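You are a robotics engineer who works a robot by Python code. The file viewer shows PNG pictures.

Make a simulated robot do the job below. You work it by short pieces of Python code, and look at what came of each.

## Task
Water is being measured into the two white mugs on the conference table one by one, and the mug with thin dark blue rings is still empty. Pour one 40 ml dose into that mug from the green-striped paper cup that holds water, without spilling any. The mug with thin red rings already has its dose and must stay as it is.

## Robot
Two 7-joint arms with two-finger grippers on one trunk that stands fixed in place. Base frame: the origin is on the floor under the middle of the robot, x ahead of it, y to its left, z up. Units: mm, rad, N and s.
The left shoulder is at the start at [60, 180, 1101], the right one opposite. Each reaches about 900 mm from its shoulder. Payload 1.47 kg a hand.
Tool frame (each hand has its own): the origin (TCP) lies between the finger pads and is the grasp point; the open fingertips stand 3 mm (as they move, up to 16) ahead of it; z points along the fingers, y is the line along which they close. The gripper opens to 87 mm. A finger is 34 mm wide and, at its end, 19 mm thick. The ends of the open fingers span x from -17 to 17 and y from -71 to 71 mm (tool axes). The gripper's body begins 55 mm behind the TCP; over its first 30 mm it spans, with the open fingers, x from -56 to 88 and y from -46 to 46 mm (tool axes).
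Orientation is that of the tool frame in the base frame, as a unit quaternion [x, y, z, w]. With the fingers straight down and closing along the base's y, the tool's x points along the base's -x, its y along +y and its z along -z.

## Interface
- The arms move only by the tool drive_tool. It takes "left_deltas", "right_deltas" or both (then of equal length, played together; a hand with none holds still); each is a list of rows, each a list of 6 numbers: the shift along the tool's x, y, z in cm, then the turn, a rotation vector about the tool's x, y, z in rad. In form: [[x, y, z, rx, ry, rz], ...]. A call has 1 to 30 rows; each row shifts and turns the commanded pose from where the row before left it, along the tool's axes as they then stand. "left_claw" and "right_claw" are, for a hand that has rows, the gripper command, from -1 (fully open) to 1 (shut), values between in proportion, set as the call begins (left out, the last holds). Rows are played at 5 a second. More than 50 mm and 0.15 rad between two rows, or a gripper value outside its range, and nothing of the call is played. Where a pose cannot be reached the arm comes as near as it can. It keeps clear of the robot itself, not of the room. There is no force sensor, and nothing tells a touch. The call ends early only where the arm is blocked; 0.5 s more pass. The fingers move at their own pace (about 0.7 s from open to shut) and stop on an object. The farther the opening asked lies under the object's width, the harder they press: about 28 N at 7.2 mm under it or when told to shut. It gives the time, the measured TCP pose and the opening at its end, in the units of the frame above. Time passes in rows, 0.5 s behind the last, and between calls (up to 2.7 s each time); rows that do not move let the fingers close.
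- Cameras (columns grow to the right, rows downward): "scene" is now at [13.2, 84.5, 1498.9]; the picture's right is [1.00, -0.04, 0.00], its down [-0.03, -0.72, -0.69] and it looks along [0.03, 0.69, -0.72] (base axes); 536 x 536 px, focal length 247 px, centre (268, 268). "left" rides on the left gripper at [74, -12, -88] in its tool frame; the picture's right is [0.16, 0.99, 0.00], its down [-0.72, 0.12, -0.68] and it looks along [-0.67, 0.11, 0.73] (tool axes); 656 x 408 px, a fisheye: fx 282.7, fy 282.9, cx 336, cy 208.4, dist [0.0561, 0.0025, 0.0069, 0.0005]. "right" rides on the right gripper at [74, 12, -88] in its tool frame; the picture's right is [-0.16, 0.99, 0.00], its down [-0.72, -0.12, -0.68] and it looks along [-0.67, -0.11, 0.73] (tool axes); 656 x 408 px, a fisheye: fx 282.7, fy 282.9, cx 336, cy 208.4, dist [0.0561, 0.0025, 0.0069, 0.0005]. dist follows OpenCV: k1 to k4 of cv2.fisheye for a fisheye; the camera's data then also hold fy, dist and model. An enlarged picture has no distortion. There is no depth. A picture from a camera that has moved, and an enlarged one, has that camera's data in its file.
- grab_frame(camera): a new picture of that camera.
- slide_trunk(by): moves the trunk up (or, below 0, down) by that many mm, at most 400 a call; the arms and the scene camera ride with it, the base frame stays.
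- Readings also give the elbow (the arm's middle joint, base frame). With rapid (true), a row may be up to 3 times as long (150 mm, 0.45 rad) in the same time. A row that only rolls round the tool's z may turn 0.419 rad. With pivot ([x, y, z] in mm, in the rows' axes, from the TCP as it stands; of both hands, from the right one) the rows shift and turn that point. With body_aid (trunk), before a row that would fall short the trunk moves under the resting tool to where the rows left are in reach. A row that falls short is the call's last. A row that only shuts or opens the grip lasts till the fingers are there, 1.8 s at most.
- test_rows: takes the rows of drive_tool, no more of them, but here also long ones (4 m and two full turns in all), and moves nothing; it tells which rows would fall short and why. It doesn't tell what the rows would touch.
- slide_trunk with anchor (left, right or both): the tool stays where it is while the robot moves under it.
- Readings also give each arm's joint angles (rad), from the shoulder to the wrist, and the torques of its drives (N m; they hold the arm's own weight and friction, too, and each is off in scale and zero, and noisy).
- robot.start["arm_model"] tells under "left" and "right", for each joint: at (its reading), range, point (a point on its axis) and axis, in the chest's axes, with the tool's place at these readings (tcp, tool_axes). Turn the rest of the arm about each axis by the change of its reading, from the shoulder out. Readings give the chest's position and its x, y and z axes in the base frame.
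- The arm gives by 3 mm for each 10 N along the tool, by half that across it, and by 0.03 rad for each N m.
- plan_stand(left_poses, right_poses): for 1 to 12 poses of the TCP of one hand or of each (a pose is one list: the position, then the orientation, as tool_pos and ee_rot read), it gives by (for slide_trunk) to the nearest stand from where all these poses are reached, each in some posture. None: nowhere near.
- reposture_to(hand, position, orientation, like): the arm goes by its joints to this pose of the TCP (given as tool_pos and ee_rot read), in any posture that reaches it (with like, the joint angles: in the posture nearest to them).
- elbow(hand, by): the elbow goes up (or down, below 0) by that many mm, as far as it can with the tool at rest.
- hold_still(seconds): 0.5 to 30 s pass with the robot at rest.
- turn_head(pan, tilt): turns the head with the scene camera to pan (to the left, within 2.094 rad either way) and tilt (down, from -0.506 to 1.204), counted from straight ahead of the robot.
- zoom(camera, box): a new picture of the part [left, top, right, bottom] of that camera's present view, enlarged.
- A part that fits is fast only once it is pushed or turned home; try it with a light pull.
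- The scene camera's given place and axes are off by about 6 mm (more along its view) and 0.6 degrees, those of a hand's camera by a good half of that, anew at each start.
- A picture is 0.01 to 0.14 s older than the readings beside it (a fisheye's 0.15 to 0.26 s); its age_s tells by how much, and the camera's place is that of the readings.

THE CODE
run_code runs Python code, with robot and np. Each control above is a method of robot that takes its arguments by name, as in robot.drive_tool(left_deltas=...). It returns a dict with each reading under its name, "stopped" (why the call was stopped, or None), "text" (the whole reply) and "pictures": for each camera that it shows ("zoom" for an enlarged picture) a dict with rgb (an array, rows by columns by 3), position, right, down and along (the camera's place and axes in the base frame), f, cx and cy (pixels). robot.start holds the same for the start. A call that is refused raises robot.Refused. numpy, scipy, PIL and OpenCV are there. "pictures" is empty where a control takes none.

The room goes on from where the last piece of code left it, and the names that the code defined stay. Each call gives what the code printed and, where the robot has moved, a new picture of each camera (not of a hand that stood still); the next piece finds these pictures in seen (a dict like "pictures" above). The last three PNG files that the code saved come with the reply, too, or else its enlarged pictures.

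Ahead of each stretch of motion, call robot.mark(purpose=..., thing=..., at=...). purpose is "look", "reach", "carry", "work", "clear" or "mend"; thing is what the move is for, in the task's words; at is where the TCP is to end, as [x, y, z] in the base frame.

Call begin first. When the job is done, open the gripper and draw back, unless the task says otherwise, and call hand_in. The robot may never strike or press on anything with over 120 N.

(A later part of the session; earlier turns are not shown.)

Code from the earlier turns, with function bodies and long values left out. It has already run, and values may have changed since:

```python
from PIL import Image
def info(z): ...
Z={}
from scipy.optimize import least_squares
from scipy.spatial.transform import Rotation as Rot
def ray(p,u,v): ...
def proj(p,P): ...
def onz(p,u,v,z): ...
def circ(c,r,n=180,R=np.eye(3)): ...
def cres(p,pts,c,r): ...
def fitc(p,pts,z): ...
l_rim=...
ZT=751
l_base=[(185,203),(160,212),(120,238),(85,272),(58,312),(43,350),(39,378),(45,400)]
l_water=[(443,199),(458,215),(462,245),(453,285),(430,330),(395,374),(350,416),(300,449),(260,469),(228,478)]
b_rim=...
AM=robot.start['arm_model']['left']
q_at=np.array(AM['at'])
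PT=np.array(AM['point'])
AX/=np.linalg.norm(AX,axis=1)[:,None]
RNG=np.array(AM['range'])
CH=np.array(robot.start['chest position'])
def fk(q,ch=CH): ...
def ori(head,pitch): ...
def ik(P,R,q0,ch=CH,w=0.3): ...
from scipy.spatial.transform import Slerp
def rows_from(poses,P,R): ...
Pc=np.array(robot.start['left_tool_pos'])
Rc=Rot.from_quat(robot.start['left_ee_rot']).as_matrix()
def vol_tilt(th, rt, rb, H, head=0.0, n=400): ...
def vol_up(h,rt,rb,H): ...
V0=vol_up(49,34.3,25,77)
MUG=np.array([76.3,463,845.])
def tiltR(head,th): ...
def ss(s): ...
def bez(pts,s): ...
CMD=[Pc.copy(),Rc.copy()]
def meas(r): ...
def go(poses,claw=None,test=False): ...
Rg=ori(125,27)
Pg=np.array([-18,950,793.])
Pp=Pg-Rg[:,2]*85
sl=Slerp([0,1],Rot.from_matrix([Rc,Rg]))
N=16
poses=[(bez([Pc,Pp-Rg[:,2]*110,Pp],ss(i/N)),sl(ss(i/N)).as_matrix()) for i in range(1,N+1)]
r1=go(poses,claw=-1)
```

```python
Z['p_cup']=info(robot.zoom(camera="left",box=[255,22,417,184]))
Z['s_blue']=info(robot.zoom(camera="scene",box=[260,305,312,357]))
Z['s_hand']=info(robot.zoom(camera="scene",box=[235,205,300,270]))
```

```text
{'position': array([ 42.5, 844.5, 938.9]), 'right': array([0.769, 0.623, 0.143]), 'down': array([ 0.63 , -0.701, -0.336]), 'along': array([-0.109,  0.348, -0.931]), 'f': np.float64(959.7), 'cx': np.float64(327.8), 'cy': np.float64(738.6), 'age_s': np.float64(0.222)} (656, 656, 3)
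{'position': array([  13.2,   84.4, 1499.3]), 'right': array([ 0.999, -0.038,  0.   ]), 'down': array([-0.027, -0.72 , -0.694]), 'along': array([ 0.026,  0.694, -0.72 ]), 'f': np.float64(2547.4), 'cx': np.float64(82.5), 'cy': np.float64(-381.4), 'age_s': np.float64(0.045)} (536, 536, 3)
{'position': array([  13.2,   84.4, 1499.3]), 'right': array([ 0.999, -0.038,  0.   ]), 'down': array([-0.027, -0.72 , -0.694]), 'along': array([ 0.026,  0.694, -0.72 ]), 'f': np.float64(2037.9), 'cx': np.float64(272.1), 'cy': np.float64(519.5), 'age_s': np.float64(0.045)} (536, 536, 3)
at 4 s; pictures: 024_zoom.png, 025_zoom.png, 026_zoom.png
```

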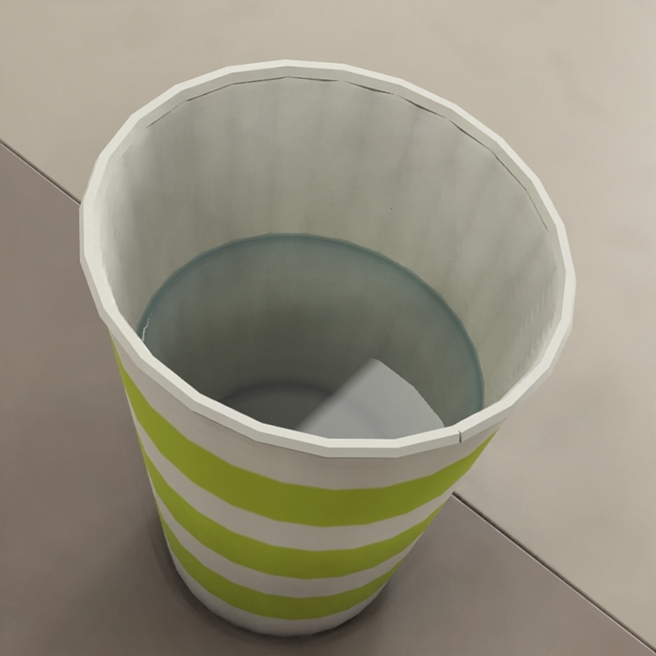

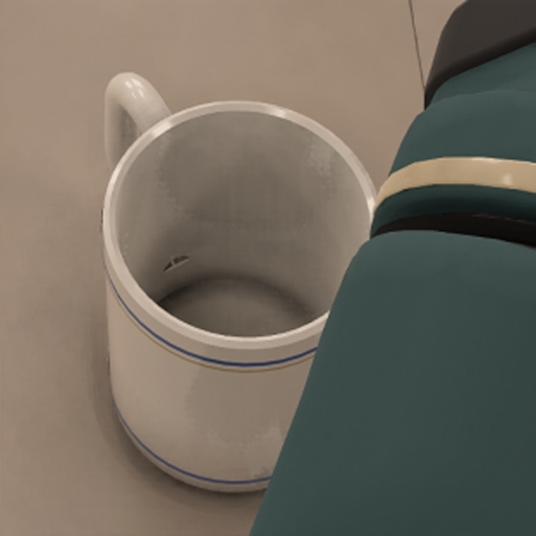

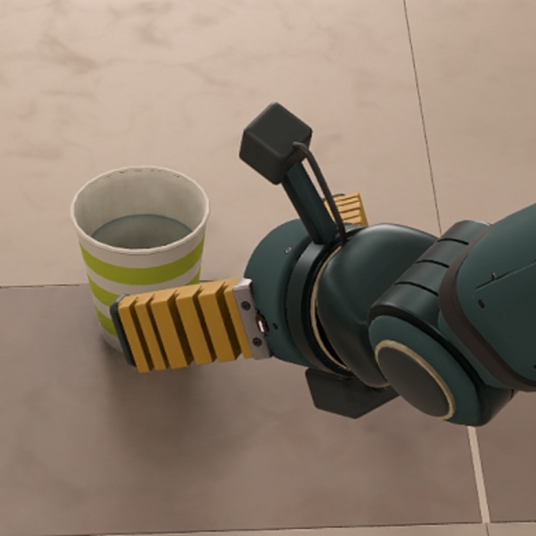

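```python
p_rim=[(287,61),(346,66),(402,80),(455,103),(501,135),(537,176),(562,222),(576,281),(571,323),(553,370),(515,412),(462,443),(398,457),(325,457),(254,440),(190,411),(138,365),(100,312),(80,253),(81,205),(96,160),(130,115),(175,85),(228,67)]
p_base=[(180,575),(205,606),(245,628),(290,637),(335,629),(370,604)]
p_wat=[(142,330),(155,295),(185,266),(230,242),(285,233),(340,240),(395,262),(440,296),(470,338),(484,385)]
p=Z['p_cup']
for zt in (749,751,753):
    f=lambda x:np.r_[cres(p,p_rim,[x[0],x[1],x[2]],x[3]),cres(p,p_base,[x[0],x[1],zt],x[4]),cres(p,p_wat,[x[0],x[1],x[5]],x[6])]
    s=least_squares(f,[-18,950,830,37,27,805,32]);print(zt,np.round(s.x,1),np.abs(s.fun).max())
pl=Z['l_cup']
f=lambda x:np.r_[cres(p,p_rim,x[:3],x[3]),cres(pl,l_rim,x[:3],x[3])]
s=least_squares(f,[-18,950,830,37]);print('two views',np.round(s.x,1),np.round(s.fun,1))
for zz in (828,832,836):print(zz,fitc(p,p_rim,zz),fitc(pl,l_rim,zz))
sb_rim=[(103,225),(110,180),(135,140),(180,110),(235,100),(290,110),(335,135),(365,172),(378,205),(322,333),(270,348),(215,346),(165,326),(122,282)]
sb_base=[(120,420),(150,460),(190,484),(230,493),(265,490)]
p=Z['s_blue']
f=lambda x:np.r_[cres(p,sb_rim,x[:3],x[3]),cres(p,sb_base,[x[0],x[1],ZT+2],x[4])]
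s=least_squares(f,[76,463,845,41,38]);print('blue scene',np.round(s.x,1),np.round(s.fun,1))
for zz in (840,845,850,855):print(zz,fitc(p,sb_rim,zz),fitc(Z['l_blue2'],b_rim,zz))
```

```text
749 [-18.7 947.1 830.5  37.8  25.8 803.6  30.6] 0.7255288492886649
751 [-18.  946.  831.7  37.4  25.5 805.   30.3] 0.7178876751035617
753 [-17.4 944.9 832.8  37.   25.3 806.5  30. ] 0.7102464596668696
two views [-17.4 946.  833.3  36.8] [-1.1 -1.4 -1.3 -1.1 -1.  -1.4 -1.6 -1.1 -0.9 -0.1  0.6  1.3  1.5  1.9  2.   2.2  1.5  1.1  0.8  0.3  0.  -0.1 -0.4 -0.7 -0.1  0.4  0.8  1.1  1.5  2.   2.3
  1.9  1.3  0.7  0.2 -0.2 -0.8 -1.2 -1.3 -1.2 -1.4 -2.  -1.7 -1.3 -1.  -0.8]
828 (array([-20.142, 949.422,  38.717]), np.float64(0.6853258996642069)) (array([-17.869, 953.288,  37.296]), np.float64(0.5357880165716438))
832 (array([-17.883, 945.638,  37.32 ]), np.float64(0.6606071985110304)) (array([-17.747, 949.145,  36.89 ]), np.float64(0.5299642337451829))
836 (array([-15.624, 941.854,  35.924]), np.float64(0.6358885002137313)) (array([-17.626, 945.003,  36.485]), np.float64(0.5241404506892877))
blue scene [ 73.9 467.1 850.2  40.5  36.6] [-0.3 -0.2  0.2  0.5  0.3  0.   0.  -0.5 -0.6  0.6  0.   0.1  0.1 -0.4  0.1 -0.3 -0.3  0.1  0.5]
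840 (array([ 74.769, 473.141,  41.086]), np.float64(0.6894804525489988)) (array([ 77.34 , 461.62 ,  42.121]), np.float64(0.9886395596628432))
845 (array([ 74.302, 470.193,  40.775]), np.float64(0.6842515693750997)) (array([ 76.16 , 463.173,  41.529]), np.float64(0.9747541721823296))
850 (array([ 73.835, 467.245,  40.463]), np.float64(0.6790226876319778)) (array([ 74.98 , 464.726,  40.938]), np.float64(0.9608687855393612))
855 (array([ 73.368, 464.297,  40.151]), np.float64(0.673793804605161)) (array([ 73.799, 466.279,  40.346]), np.float64(0.946983398339043))
at 4 s; pictures: none, as the robot has not moved
```

```python
def totool(p,P,R):
    q=dict(p);q['position']=R.T@(np.array(p['position'])-P)
    for k in ('right','down','along'):q[k]=R.T@np.array(p[k])
    return q
Pm,Rm=meas(r1)
lt=totool(seen['left'],Pm,Rm) if 'left' in seen else totool(r1['pictures']['left'],Pm,Rm)
print({k:v for k,v in lt.items() if k!='rgb'})
def onx(p,u,v,x):
    d=ray(p,u,v);return p['position']+d*(x-p['position'][0])/d[0]
for uv in [(194,162),(232,228),(271,294),(474,197),(440,254),(408,307),(216,322),(330,305),(455,322)]:
    print(uv,onx(lt,*uv,17),onx(lt,*uv,10))
a=robot.zoom(camera="left",box=[125,140,305,320]);b=robot.zoom(camera="left",box=[385,180,545,340])
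```

```text
{'position': array([ 72.923, -12.548, -88.403]), 'right': array([ 0.155,  0.988, -0.001]), 'down': array([-0.725,  0.113, -0.68 ]), 'along': array([-0.671,  0.106,  0.734]), 'f': 282.7, 'cx': 336.0, 'cy': 208.4, 'fy': 282.9, 'dist': array([0.056, 0.003, 0.007, 0.001]), 'model': 'fisheye', 'age_s': 0.222}
(194, 162) [ 17.    -52.915 -12.133] [ 10.    -57.967  -2.587]
(232, 228) [ 17.    -31.424 -39.484] [ 10.    -33.787 -33.361]
(271, 294) [ 17.    -18.234 -57.398] [ 10.    -18.945 -53.517]
(474, 197) [ 17.     49.237 -12.145] [10.    56.971 -2.599]
(440, 254) [ 17.     25.952 -41.286] [ 10.     30.772 -35.389]
(408, 307) [ 17.     13.204 -58.237] [ 10.     16.427 -54.462]
(216, 322) [ 17.    -28.688 -65.719] [ 10.    -30.708 -62.88 ]
(330, 305) [ 17.     -5.097 -58.737] [ 10.     -4.164 -55.024]
(455, 322) [ 17.     24.81  -62.183] [ 10.     29.486 -58.901]
at 4 s; pictures: 027_zoom.png, 028_zoom.png
```

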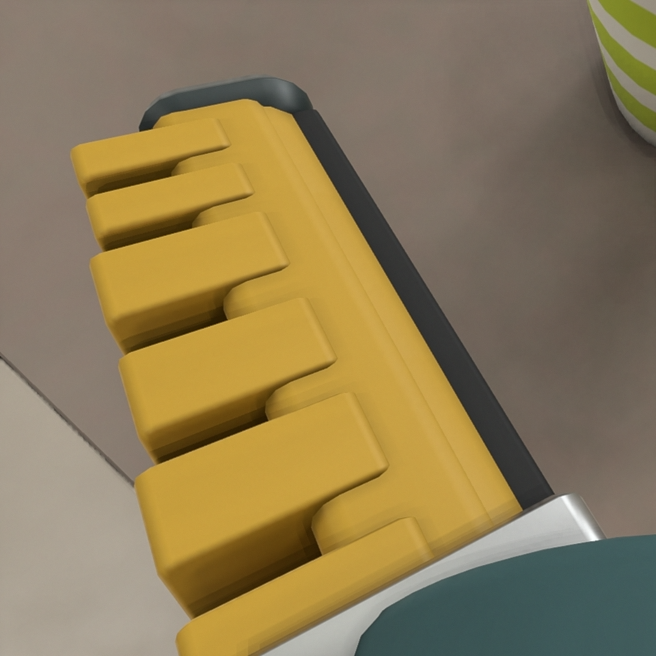

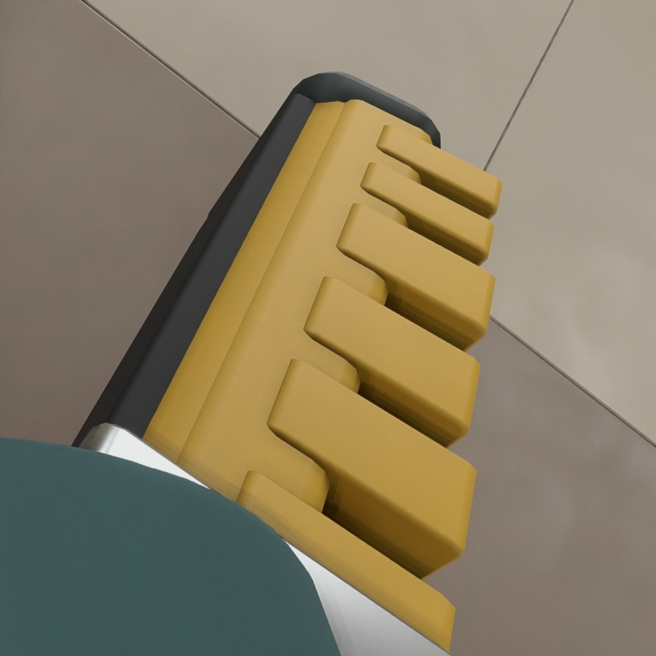

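```python
CUP=np.array([-16.6,947.3,751.])
PHI=20
Rg=ori(125,PHI);Pg=CUP+[0,0,46]-Rg[:,2]*6
P0_,R0_=CMD[0].copy(),CMD[1].copy()
sl=Slerp([0,1],Rot.from_matrix([R0_,Rg]));N=8
poses=[(bez([P0_,Pg-Rg[:,2]*35,Pg],ss(i/N)),sl(ss(i/N)).as_matrix()) for i in range(1,N+1)]
print('body low point z',[ (Pg+Rg@np.array([-56,0,zz]))[2] for zz in (-55,-85)])
go(poses,test=True)
robot.mark(purpose="reach",thing="green-striped paper cup that holds water",at=Pg.tolist())
r2=go(poses)
```

```text
body low point z [np.float64(765.240441978855), np.float64(775.501046278625)]
rows 8 max mm 13.856573539897902 max rad 0.02243020796508342
every row is in reach
rows 8 max mm 13.856573539897902 max rad 0.02243020796508342
t 5.8 stopped None pos [-12.5 942.3 799.8] err [ 0.866 -0.381  0.748] rot err deg [-0.151 -0.213 -0.065] grip 87.0 q [1.23, 1.241, -0.728, 0.937, -1.641, 0.429, -0.489]
at 6 s; pictures: scene, left
```

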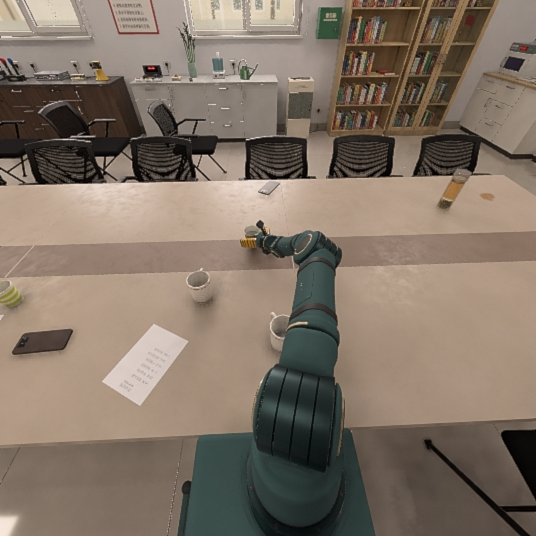

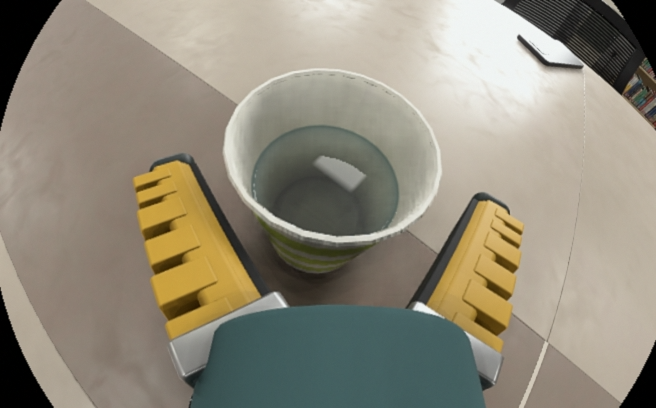

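```python
Z['g_cup']=info(robot.zoom(camera="left",box=[215,55,450,290]))
Z['s_hand2']=info(robot.zoom(camera="scene",box=[230,210,285,265]))
Image.fromarray(Z['g_cup']['rgb']).resize((1312,1312),Image.CUBIC if hasattr(Image,'CUBIC') else Image.BICUBIC).save('g.png')
Image.fromarray(Z['s_hand2']['rgb']).save('h.png')
```

```text
{'position': array([ 10. , 889.8, 899.2]), 'right': array([0.78 , 0.608, 0.148]), 'down': array([ 0.602, -0.664, -0.444]), 'along': array([-0.172,  0.435, -0.884]), 'f': np.float64(686.5), 'cx': np.float64(338.7), 'cy': np.float64(435.7), 'age_s': np.float64(0.221)} (656, 656, 3)
{'position': array([  13.2,   84.4, 1499.3]), 'right': array([ 0.999, -0.038,  0.   ]), 'down': array([-0.027, -0.72 , -0.694]), 'along': array([ 0.026,  0.694, -0.72 ]), 'f': np.float64(2408.5), 'cx': np.float64(370.3), 'cy': np.float64(565.2), 'age_s': np.float64(0.045)} (536, 536, 3)
at 6 s; pictures: g.png, h.png
```

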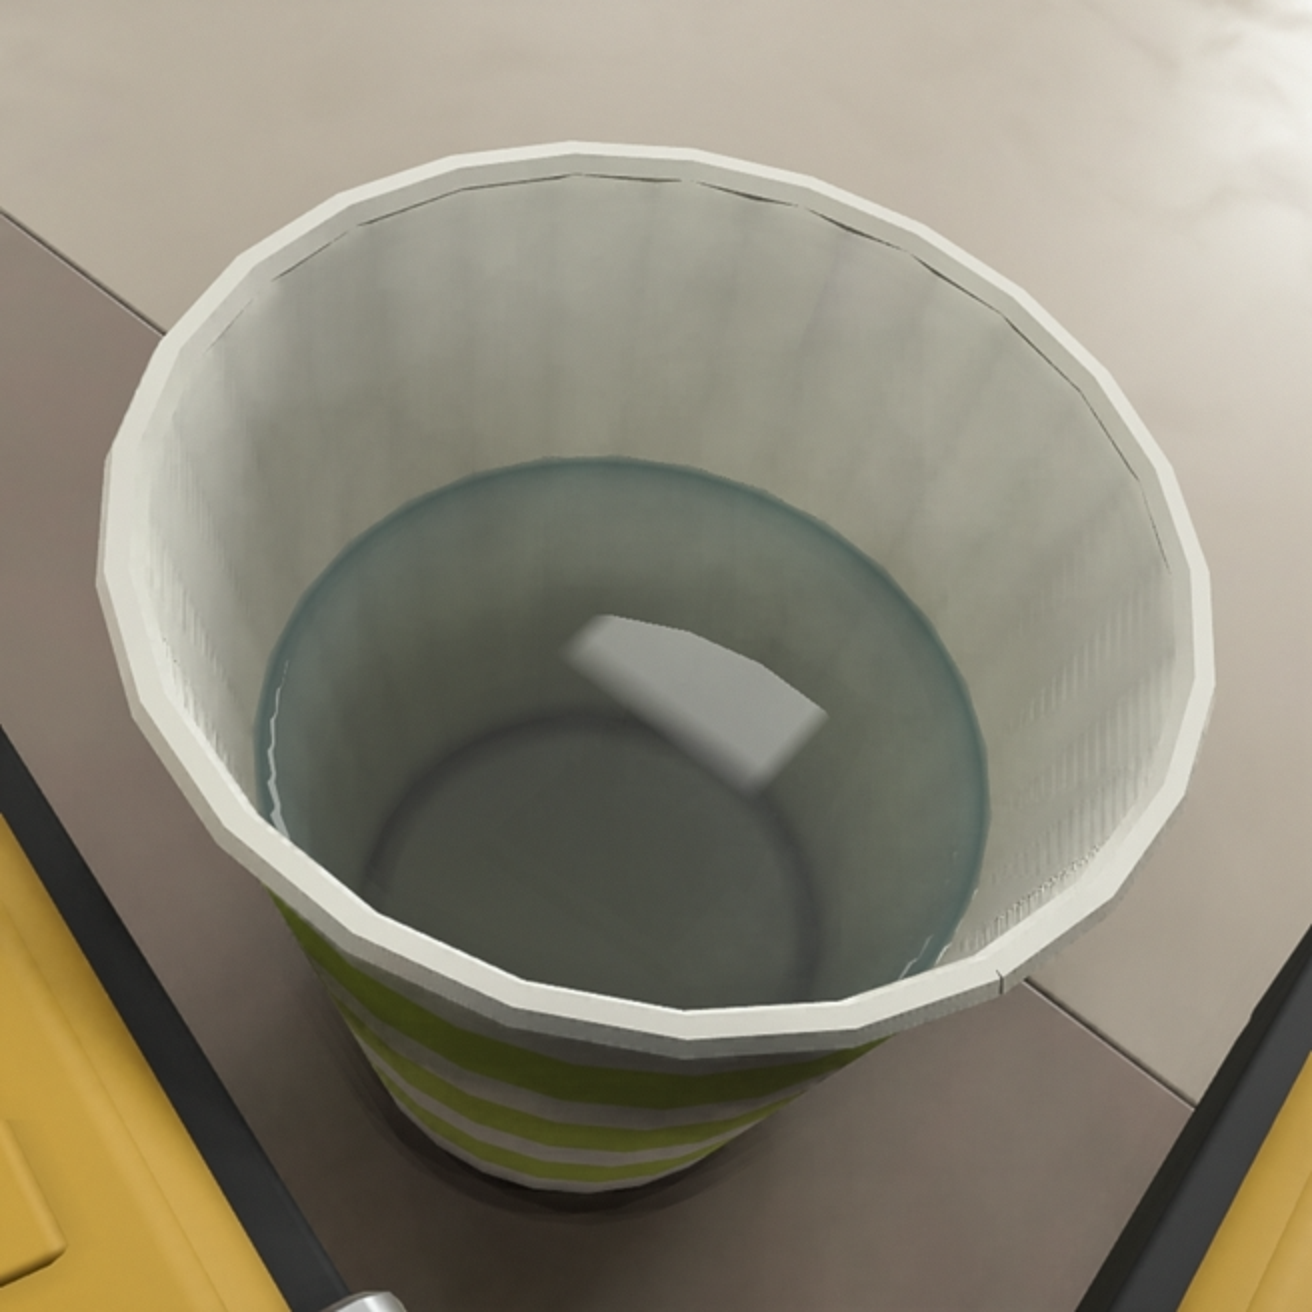

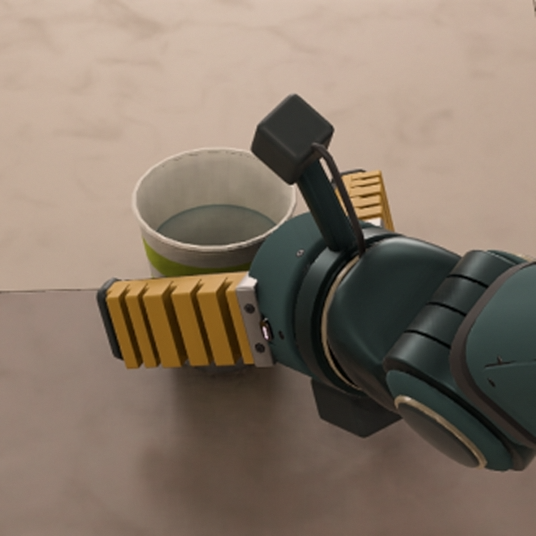

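```python
h=lambda L:[(u/2,v/2) for u,v in L]
g_out=h([(575,141),(695,149),(810,177),(920,223),(1019,287),(1103,367),(1168,463),(1209,572),(1214,686),(1184,792),(1113,893),(1001,978),(855,1030),(686,1040),(514,1007),(355,937),(226,831),(138,705),(101,578),(106,458),(162,339),(240,257),(339,195),(455,156)])
g_in=h([(575,154),(691,162),(803,189),(909,234),(1004,296),(1086,374),(1149,466),(1187,571),(1194,677),(1167,783),(1098,877),(997,953),(845,1000),(686,1011),(526,980),(379,912),(257,815),(170,700),(133,580),(136,460),(181,352),(253,270),(349,208),(459,169)])
g_wat=h([(254,745),(270,660),(320,575),(400,507),(490,469),(590,456),(690,467),(790,505),(880,575),(950,670),(985,770),(988,840),(975,900)])
g_floor=h([(367,880),(400,805),(470,745),(560,716),(620,716),(770,810),(808,880),(815,950)])
g_base=h([(400,1108),(450,1155),(520,1185),(590,1192),(660,1176)])
p_out=[(287,61),(346,66),(402,80),(455,103),(501,135),(537,176),(562,222),(576,275),(571,322),(553,366),(515,406),(462,436),(398,450),(325,449),(254,433),(190,404),(138,360),(101,308),(82,253),(83,205),(96,160),(130,115),(175,85),(228,67)]
def fixcam(p,c):
    # c: shift (3) and turn (3) in the camera's own axes
    B=np.stack([p['right'],p['down'],p['along']],1);B=Rot.from_matrix(B).as_matrix()
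    B2=B@Rot.from_rotvec(c[3:6]).as_matrix();q=dict(p)
    q['position']=np.array(p['position'])+B@c[:3];q['right'],q['down'],q['along']=B2.T
    return q
def F(x,show=False):
    cx,cy,zr,ro,ri,zw,rw,zf,rf,rb,zt=x[:11];c=x[11:17]
    G=fixcam(Z['g_cup'],c+np.r_[x[17:20],0,0,0]);Pp_=fixcam(Z['p_cup'],c+np.r_[x[20:23],0,0,0]);L=fixcam(Z['l_cup'],c+np.r_[x[23:26],0,0,0])
    r=[cres(G,g_out,[cx,cy,zr],ro)/.3,cres(G,g_in,[cx,cy,zr],ri)/.3,cres(G,g_wat,[cx,cy,zw],rw)/.2,cres(G,g_floor,[cx,cy,zf],rf)/.6,cres(G,g_base,[cx,cy,zt],rb)/.3,
       cres(Pp_,p_out,[cx,cy,zr],ro)/.4,cres(Pp_,p_wat,[cx,cy,zw],rw)/.3,cres(Pp_,p_base,[cx,cy,zt],rb)/.4,
       cres(L,l_rim,[cx,cy,zr],ro+.2)/.6,cres(L,l_water,[cx,cy,zw],rw)/.5,cres(L,l_base,[cx,cy,zt],rb)/.5,
       c[:3]/2.5,c[3:]/.004,x[17:26]/.5,[(zt-751)/2]]
    if show:print([round(float(np.std(a)),2) for a in r])
    return np.concatenate(r)
s=least_squares(F,np.r_[-17,947,832,37,35,805,30,757,24,25.5,751,np.zeros(15)],x_scale=np.r_[np.ones(14),[.003]*3,np.ones(9)])
F(s.x,True);sd=np.sqrt(np.diag(np.linalg.inv(s.jac.T@s.jac)))
for n,a,b in zip('cx cy zr ro ri zw rw zf rf rb zt c0 c1 c2 a0 a1 a2'.split(),s.x,sd):print(n,round(a,4),round(b,4))
CAMFIX=s.x[11:17].copy();X=s.x.copy()
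Pm,Rm=meas(r2);print('cup axis at TCP height in tool',Rm.T@(np.array([X[0],X[1],797])-Pm))
lt2=totool(fixcam(r2['pictures']['left'],CAMFIX),Pm,Rm)
for uv in [(194,162),(474,197),(271,294),(408,307)]:print(onx(lt2,*uv,15))
```

```text
[0.29, 0.6, 1.52, 0.36, 0.43, 0.63, 0.94, 0.56, 0.38, 0.51, 0.47, 0.35, 0.84, 1.31, 0.0]
cx -19.1804 1.109
cy 946.3547 1.8186
zr 830.9527 1.2707
ro 36.5339 0.1504
ri 34.8639 0.168
zw 802.937 1.3073
rw 30.7264 0.1617
zf 769.2368 1.7855
rf 23.7374 0.5334
rb 25.8275 0.286
zt 750.7171 1.3584
c0 0.0848 1.5893
c1 -1.4229 1.0074
c2 0.6156 1.5594
a0 -0.0031 0.0018
a1 0.0013 0.0018
a2 -0.0069 0.0026
cup axis at TCP height in tool [-0.148 -3.159  7.675]
Traceback (most recent call last):
  File "code16", line 29, in <module>
    lt2=totool(fixcam(r2['pictures']['left'],CAMFIX),Pm,Rm)
                      ~~~~~~~~~~~~~~^^^^^^^^
KeyError: 'left'
at 6 s; pictures: none, as the robot has not moved
```

```python
claw=lambda w:1-2*w/87.
robot.mark(purpose="reach",thing="green-striped paper cup that holds water",at=CMD[0].tolist())
w=60.
for i in range(4):
    r3=robot.drive_tool(left_deltas=[[0]*6],left_claw=claw(w))
    g=r3['left_grip_width'];print(w,g,r3['time'],r3['left_tool_pos'])
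    if g-w>1.6:break
    w-=3.5 if g-w>0.5 else 5
W=w
```

```text
60.0 61.3 6.5 [-12.4, 942.4, 799.8]
56.5 58.3 7.8 [-12.5, 942.4, 799.9]
at 8 s; pictures: scene, left
```

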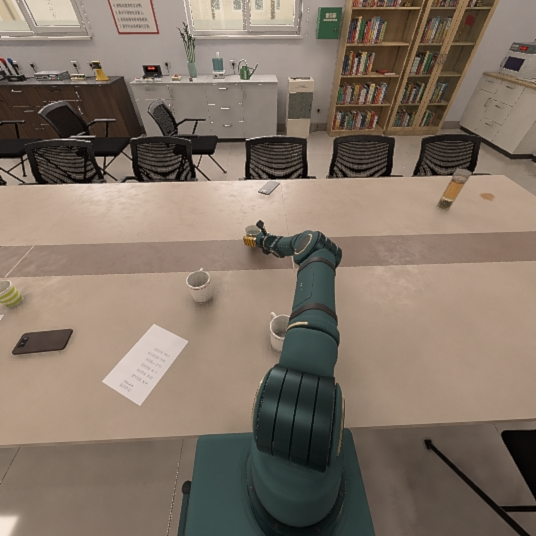

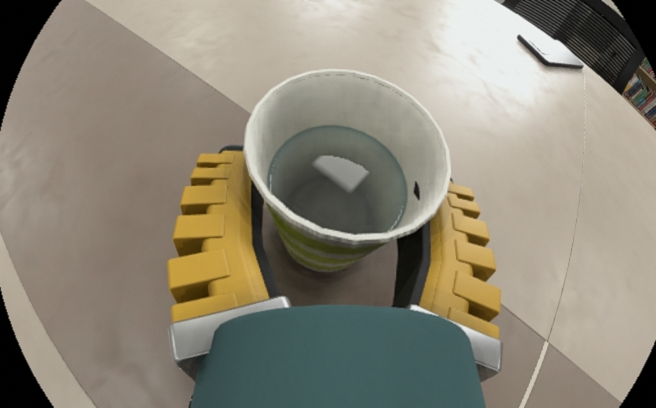

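```python
Z['h_cup']=info(robot.zoom(camera="left",box=[225,50,470,295]))
Z['s_hand3']=info(robot.zoom(camera="scene",box=[230,210,285,265]))
Image.fromarray(Z['h_cup']['rgb']).resize((1312,1312),Image.BICUBIC).save('g.png')
Image.fromarray(Z['s_hand3']['rgb']).save('h.png')
r=robot.grab_frame(camera='left');print(r['text'])
```

```text
{'position': array([ 10.2, 889.9, 899.3]), 'right': array([0.78 , 0.608, 0.148]), 'down': array([ 0.602, -0.664, -0.444]), 'along': array([-0.172,  0.435, -0.884]), 'f': np.float64(650.0), 'cx': np.float64(293.4), 'cy': np.float64(432.8), 'age_s': np.float64(0.207)} (656, 656, 3)
{'position': array([  13.2,   84.4, 1499.3]), 'right': array([ 0.999, -0.038,  0.   ]), 'down': array([-0.027, -0.72 , -0.694]), 'along': array([ 0.026,  0.693, -0.72 ]), 'f': np.float64(2408.5), 'cx': np.float64(370.3), 'cy': np.float64(565.2), 'age_s': np.float64(0.031)} (536, 536, 3)
taken
at 8 s; pictures: g.png, h.png
```

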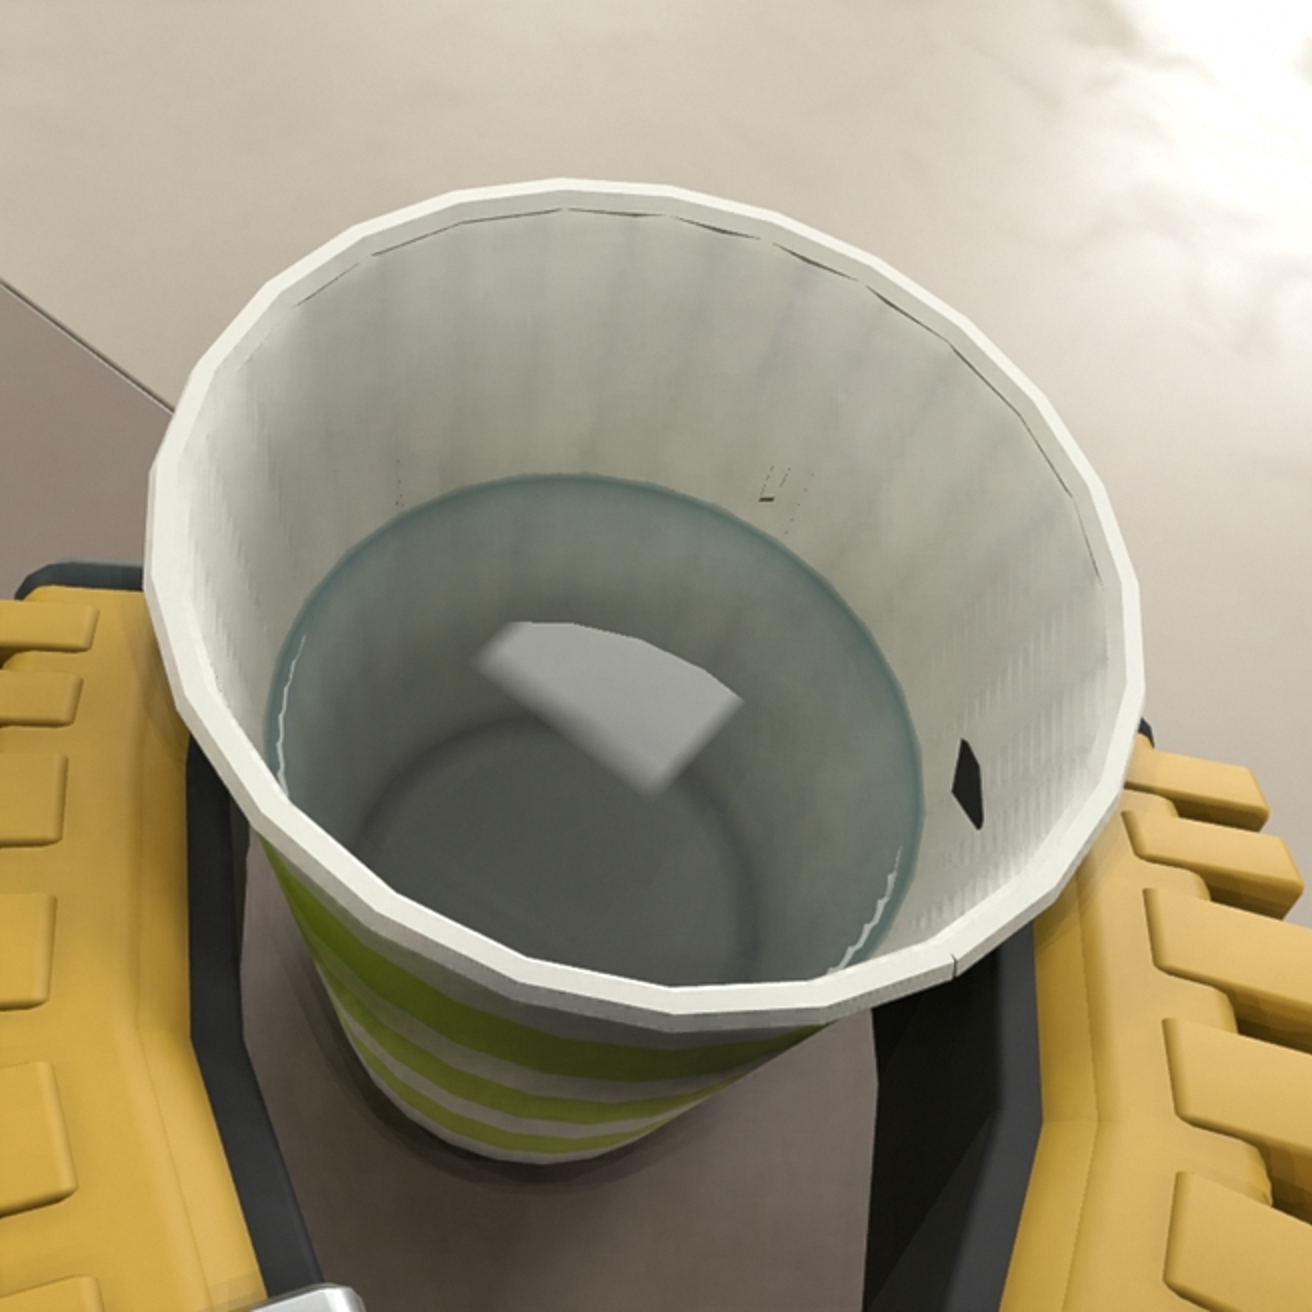

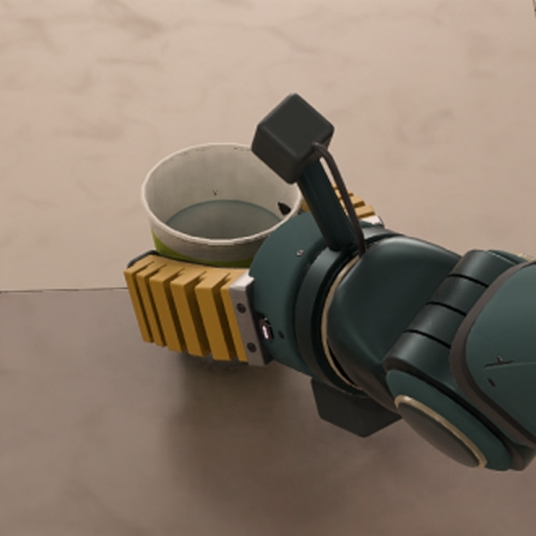

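```python
RO,RI,HC,RB=X[3],X[4],X[2]-X[10],X[9]
h_out=h([(560,178),(669,186),(773,213),(872,256),(961,314),(1037,388),(1097,478),(1135,580),(1143,686),(1120,787),(1058,885),(956,963),(826,1008),(674,1014),(517,983),(378,917),(263,819),(185,701),(146,582),(150,472),(194,367),(263,288),(350,229),(452,191)])
h_in=h([(560,191),(666,199),(767,224),(862,266),(947,322),(1021,395),(1079,481),(1115,579),(1124,677),(1103,779),(1043,868),(952,941),(817,980),(673,986),(528,957),(398,892),(290,803),(214,697),(176,584),(177,474),(213,380),(276,300),(360,241),(457,204)])
h_base=h([(390,1095),(440,1135),(490,1157),(550,1164),(610,1152)])
h_wat=h([(264,740),(280,665),(325,585),(400,517),(480,484),(565,473),(660,485),(750,520),(830,580),(890,660),(920,750),(921,840),(900,915)])
def incup(p,C,Rk): return totool(p,C,Rk)
def cupfit(p,out,inn,base,C0,R0):
    ang=-np.arange(24)*np.pi/12
    Vo=np.stack([RO*np.cos(ang),RO*np.sin(ang),0*ang],1);Vi=Vo*RI/RO
    def f(x):
        Rk=Rot.from_rotvec(x[3:]).as_matrix()@R0;q=incup(p,x[:3],Rk)
        r=[(proj(q,Vo)-np.array(out)).ravel()/1.5,(proj(q,Vi)-np.array(inn)).ravel()/1.5]
        if base:r.append(cres(q,base,[0,0,-HC],RB)/.25)
        return np.concatenate(r)
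    s=least_squares(f,np.r_[C0,0,0,0],x_scale=[1,1,1,.01,.01,.01],loss='soft_l1')
    return s.x[:3],Rot.from_rotvec(s.x[3:]).as_matrix()@R0,np.std(s.fun)
R0=Rot.from_euler('z',125,degrees=True).as_matrix()
G=fixcam(Z['g_cup'],CAMFIX);Hh=fixcam(Z['h_cup'],CAMFIX)
Cg,Rkg,e=cupfit(G,g_out,g_in,g_base,X[:3],R0);print('before',Cg,Rkg[:,2],e)
Ch,Rkh,e=cupfit(Hh,h_out,h_in,h_base,X[:3],R0);print('held',Ch,Rkh[:,2],e,'base centre',Ch-Rkh[:,2]*HC)
# water line on the inner wall
RT,SL=34.4,0.132
def wallhit(q,u,v,rt=None,sl=None):
    rt=rt or RT;sl=sl or SL
    o=q['position'];d=ray(q,u,v)
    a=d[0]**2+d[1]**2-(sl*d[2])**2;b=2*(o[0]*d[0]+o[1]*d[1]-sl*d[2]*(rt+sl*o[2]));c=o[0]**2+o[1]**2-(rt+sl*o[2])**2
    t=(-b+np.sqrt(b*b-4*a*c))/(2*a);return o+t*d
for p,C,Rk,wat in ((G,Cg,Rkg,g_wat),(Hh,Ch,Rkh,h_wat)):
    q=incup(p,C,Rk);pts=np.array([wallhit(q,*uv) for uv in wat]);print(np.round((pts@Rk.T)[:,2],1))
    s=least_squares(lambda x:cres(p,wat,x[:3],x[3]),[*C[:2],803,30.7]);print(s.x,np.round(s.fun,2))
```

```text
before [-19.839 946.381 829.699] [0.001 0.001 1.   ] 1.0209397175669523
held [-16.621 951.636 827.911] [ 0.016 -0.013  1.   ] 2.317575101885562 base centre [-17.882 952.677 747.692]
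[-27.5 -27.8 -28.  -27.9 -27.9 -27.9 -27.9 -28.1 -28.7 -28.9 -28.2 -27.3 -26.2]
[  9.104 891.064 899.3     0.   ] [-0. -0. -0.  0.  0.  0.  0.  0. -0. -0. -0.  0.  0.]
[-29.7 -30.3 -29.8 -28.7 -28.3 -28.  -27.9 -27.9 -28.1 -28.4 -28.7 -28.4 -26.2]
[  9.304 891.164 899.4     0.   ] [ 0. -0. -0.  0.  0.  0.  0.  0. -0. -0. -0. -0.  0.]
at 8 s; pictures: none, as the robot has not moved
```

```python
Pm,Rm=meas(r3)
for nm,p,out,inn in (('free',G,g_out,g_in),('held',Hh,h_out,h_in)):
    pts=np.array([onz(p,u,v,830) for u,v in out]);c=pts.mean(0);d=pts-c
    ang=np.degrees(np.arctan2(d[:,1],d[:,0]))-125
    print(nm,c);print(np.round((ang+180)%360-180,1));print(np.round(np.hypot(d[:,0],d[:,1]),1))
for nm,p,wat in (('free',G,g_wat),('held',Hh,h_wat)):
    print(nm,fitc(p,wat,802),np.round(cres(p,wat,[*fitc(p,wat,802)[0][:2],802],30.7),1))
print(fitc(G,g_base,750),fitc(Hh,h_base,750))
```

```text
free [-19.712 946.191 830.   ]
[  17.2    2.4  -12.1  -26.8  -41.6  -56.5  -71.7  -87.2 -102.5 -116.9 -131.9 -147.2 -162.3 -177.3  167.9  153.1  138.1  122.9  108.4   93.9   77.2   62.6
   47.6   32.2]
[36.4 36.4 36.3 36.3 36.3 36.2 36.2 36.4 36.3 36.3 36.2 36.3 36.4 36.4 36.3 36.4 36.4 36.5 36.5 36.6 36.4 36.2 36.2 36.3]
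held [-16.114 950.086 830.   ]
[  16.2    1.7  -12.4  -26.8  -41.1  -55.9  -71.4  -87.5 -103.2 -118.  -133.5 -148.9 -163.4 -178.   167.4  153.3  138.6  123.3  108.1   93.3   77.    61.5
   46.2   30.9]
[36.3 36.3 36.1 35.9 35.8 35.4 35.1 35.  35.1 35.5 35.9 36.2 36.3 36.2 36.2 36.1 35.8 35.4 35.4 35.3 35.1 35.2 35.6 36.1]
free (array([-19.718, 945.896,  30.721]), np.float64(0.5585092907010925)) [-0.1 -0.1 -0.1  0.1  0.2  0.3  0.3  0.1 -0.5 -0.5 -0.1  0.3  0.5]
held (array([-16.254, 950.93 ,  29.737]), np.float64(0.5409246271510639)) [-0.6 -1.2 -1.4 -1.  -0.9 -0.7 -0.7 -0.8 -1.  -1.3 -1.4 -1.1 -0.4]
(array([-19.466, 944.988,  24.782]), np.float64(0.050557887305167526)) (array([-14.482, 948.712,  23.706]), np.float64(0.08134220269267445))
at 8 s; pictures: none, as the robot has not moved
```

```python
def cupfit(p,out,inn,base,C0,R0,idx=None):
    idx=np.arange(24) if idx is None else np.array(idx)
    def f(x):
        ang=x[7]-idx*np.pi/12
        Vo=np.stack([RO*np.cos(ang),RO*x[6]*np.sin(ang),0*ang],1);Vi=Vo*RI/RO
        Rk=Rot.from_rotvec(x[3:6]).as_matrix()@R0;q=incup(p,x[:3],Rk)
        r=[(proj(q,Vo)-np.array(out)).ravel()/1.5,(proj(q,Vi)-np.array(inn)).ravel()/1.5,[(Rot.from_rotvec(x[3:6]).as_rotvec()@R0[:,2])/.02]]
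        if base:r.append(cres(q,base,[0,0,-HC],RB)/.25)
        return np.concatenate(r)
    s=least_squares(f,np.r_[C0,0,0,0,1,np.radians(17)],x_scale=[1,1,1,.01,.01,.01,.01,.01],loss='soft_l1')
    return s.x[:3],Rot.from_rotvec(s.x[3:6]).as_matrix()@R0,s.x[6:],np.std(s.fun)
for nm,p,o,i_,b,wat in (('free',G,g_out,g_in,g_base,g_wat),('held',Hh,h_out,h_in,h_base,h_wat)):
    for bb in (None,b):
        C,Rk,k,e=cupfit(p,o,i_,bb,X[:3],R0);print(nm,C,Rk[:,2],k,round(e,2))
    q=incup(p,C,Rk);pts=np.array([wallhit(q,*uv) for uv in wat]);print('  az',np.round(np.degrees(np.arctan2(pts[:,1],pts[:,0]))));print('  z',np.round((pts@Rk.T)[:,2],1))
Ch,Rkh=C,Rk
Pm,Rm=meas(r3)
C_t=Rm.T@(Ch-Pm);R_t=Rm.T@Rkh;print('cup in tool',C_t,R_t[:,2])
robot.mark(purpose="carry",thing="green-striped paper cup that holds water",at=(CMD[0]+[0,0,35]).tolist())
Pgrasp,Rgrasp=CMD[0].copy(),CMD[1].copy()
N=5
r4=go([(Pgrasp+np.array([0,0,35])*ss(i/N),Rgrasp) for i in range(1,N+1)])
Z['i_cup']=info(robot.zoom(camera="left",box=[225,50,470,295]))
Image.fromarray(Z['i_cup']['rgb']).resize((1312,1312),Image.BICUBIC).save('g.png')
```

```text
free [-19.864 946.418 829.644] [ 0.    -0.003  1.   ] [0.999 0.315] 1.01
free [-19.804 946.3   829.825] [-0.     0.001  1.   ] [0.997 0.316] 1.0
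  az [ 100.   85.   67.   48.   30.   12.   -5.  -24.  -45.  -66.  -87. -101. -113.]
  z [-27.6 -27.9 -28.  -27.9 -27.9 -27.9 -27.9 -28.1 -28.7 -28.9 -28.3 -27.5 -26.4]
held [-16.223 950.243 829.773] [-0.004 -0.001  1.   ] [0.962 0.3  ] 0.98
held [-16.263 950.336 829.645] [-0.004 -0.004  1.   ] [0.964 0.293] 0.99
  az [  94.   80.   62.   43.   26.   10.   -8.  -26.  -45.  -64.  -83. -101. -117.]
  z [-32.  -31.2 -30.1 -28.8 -28.3 -28.  -27.9 -27.9 -28.3 -28.7 -29.5 -30.  -29.6]
cup in tool [30.906  1.44  -2.149] [ 0.938 -0.006 -0.346]
rows 5 max mm 10.3599999999999 max rad 0.0
t 9.7 stopped None pos [-10.5 942.1 835.6] err [ 2.866 -0.581  1.548] rot err deg [-0.139 -0.251 -0.28 ] grip 61.9 q [1.192, 1.162, -0.759, 1.026, -1.679, 0.401, -0.463]
{'position': array([ 11.6, 890.7, 935.1]), 'right': array([0.776, 0.612, 0.152]), 'down': array([ 0.607, -0.659, -0.444]), 'along': array([-0.172,  0.437, -0.883]), 'f': np.float64(650.0), 'cx': np.float64(293.4), 'cy': np.float64(432.8), 'age_s': np.float64(0.214)} (656, 656, 3)
at 10 s; pictures: scene, left, g.png
```

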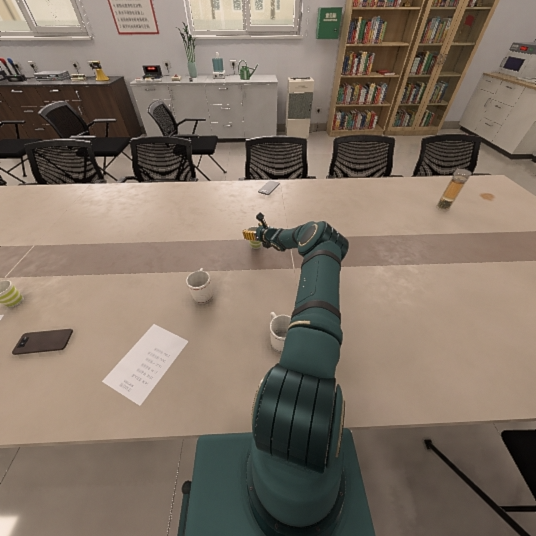

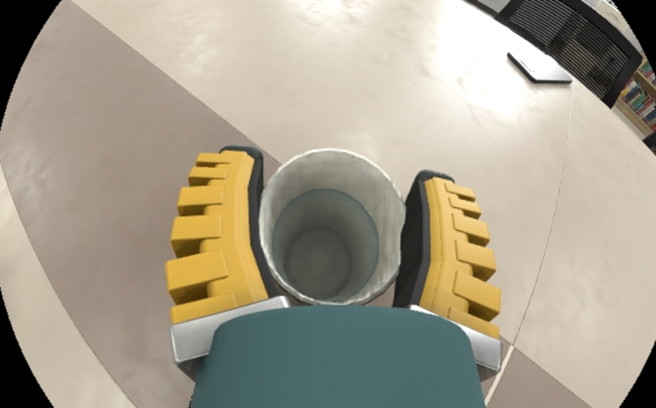

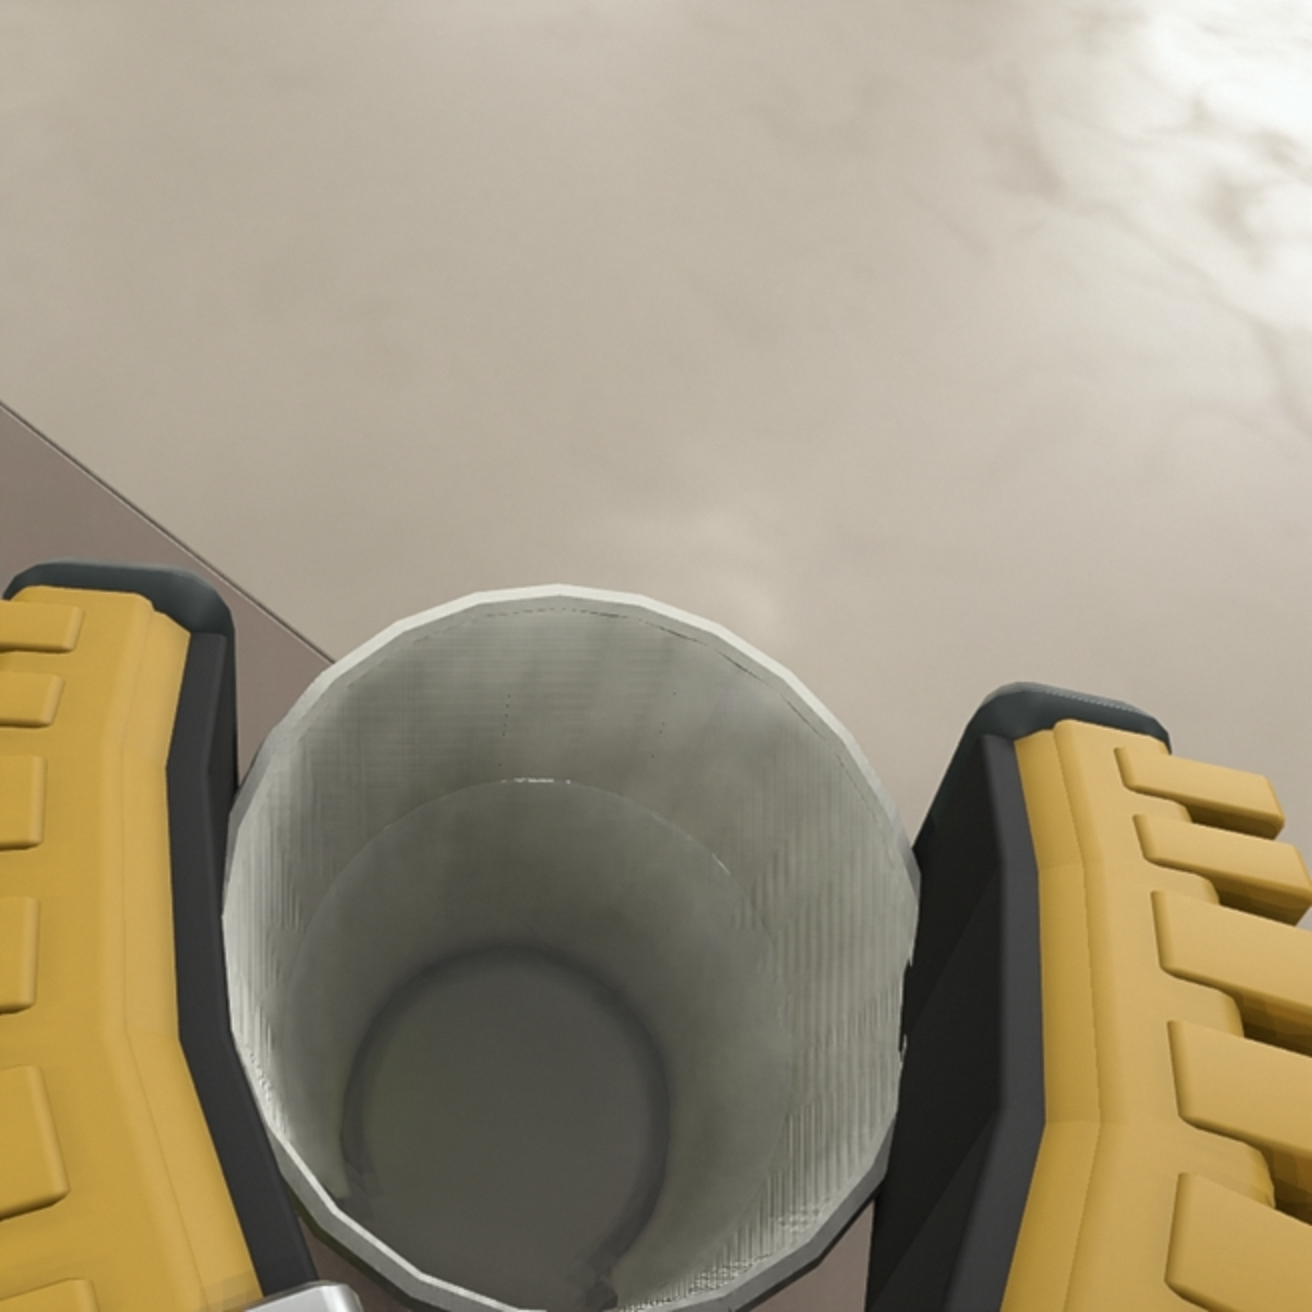

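```python
print(r3['text']);print(r4['text'])
Z['s_hand4']=info(robot.zoom(camera="scene",box=[230,205,285,260]))
Z['i_cup2']=info(robot.zoom(camera="left",box=[245,135,425,315]))
Image.fromarray(Z['i_cup2']['rgb']).resize((1312,1312),Image.BICUBIC).save('g.png')
Image.fromarray(Z['s_hand4']['rgb']).resize((1072,1072),Image.BICUBIC).save('h.png')
```

```text
time: 7.8
left_tool_pos: [-12.5, 942.4, 799.9]
left_ee_rot: [0.38, 0.727, 0.265, -0.507]
left_grip_width: 58.3
left_joint angles: [1.23, 1.241, -0.73, 0.937, -1.641, 0.429, -0.49]
left_joint torques: [-1.44, -25.03, -3.9, -5.3, -0.29, 1.01, 0.28]
left_elbow: [157.0, 530.9, 1071.7]
right_tool_pos: [550.7, 111.4, 1106.9]
right_ee_rot: [0.0, 1.0, 0.0, 0.0]
right_grip_width: 87.1
right_joint angles: [-0.709, 0.815, -0.173, 1.293, -0.175, 1.239, 0.649]
right_joint torques: [-6.44, -20.67, 2.34, -4.87, 0.07, -0.2, -0.24]
right_elbow: [285.0, -85.2, 1373.8]
left joints allow a turn about the tool's z of: [2.443, -3.491]
trunk travel left (down, up): [-100.0, 130.0]
chest position: [30.4, 0.1, 1100.3]
chest axes: [[1.0, 0.0, 0.0], [0.0, 1.0, 0.0], [0.0, 0.0, 1.0]]
head pan, tilt: [1.532, 0.805]
time: 9.7
left_tool_pos: [-10.5, 942.1, 835.6]
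left_ee_rot: [0.38, 0.727, 0.266, -0.506]
left_grip_width: 61.9
left_joint angles: [1.192, 1.162, -0.759, 1.026, -1.679, 0.401, -0.463]
left_joint torques: [-1.58, -23.79, -4.12, -4.31, -0.19, 0.75, 0.19]
left_elbow: [163.2, 529.6, 1098.4]
right_tool_pos: [550.8, 111.2, 1106.9]
right_ee_rot: [0.0, 1.0, 0.0, 0.0]
right_grip_width: 87.1
right_joint angles: [-0.709, 0.815, -0.173, 1.293, -0.175, 1.239, 0.649]
right_joint torques: [-6.48, -20.66, 2.37, -4.86, 0.08, -0.21, -0.25]
right_elbow: [285.0, -85.2, 1373.8]
left joints allow a turn about the tool's z of: [2.443, -3.665]
trunk travel left (down, up): [-100.0, 130.0]
chest position: [30.4, -0.1, 1100.3]
chest axes: [[1.0, 0.0, 0.0], [0.0, 1.0, 0.0002], [0.0, -0.0002, 1.0]]
head pan, tilt: [1.532, 0.805]
{'position': array([  13.3,   84.1, 1499.4]), 'right': array([ 0.999, -0.038,  0.   ]), 'down': array([-0.027, -0.719, -0.694]), 'along': array([ 0.026,  0.694, -0.72 ]), 'f': np.float64(2408.5), 'cx': np.float64(370.3), 'cy': np.float64(614.0), 'age_s': np.float64(0.038)} (536, 536, 3)
{'position': array([ 11.6, 890.6, 935.1]), 'right': array([0.776, 0.612, 0.152]), 'down': array([ 0.607, -0.659, -0.444]), 'along': array([-0.172,  0.437, -0.883]), 'f': np.float64(960.9), 'cx': np.float64(331.7), 'cy': np.float64(264.5), 'age_s': np.float64(0.214)} (656, 656, 3)
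at 10 s; pictures: g.png, h.png
```

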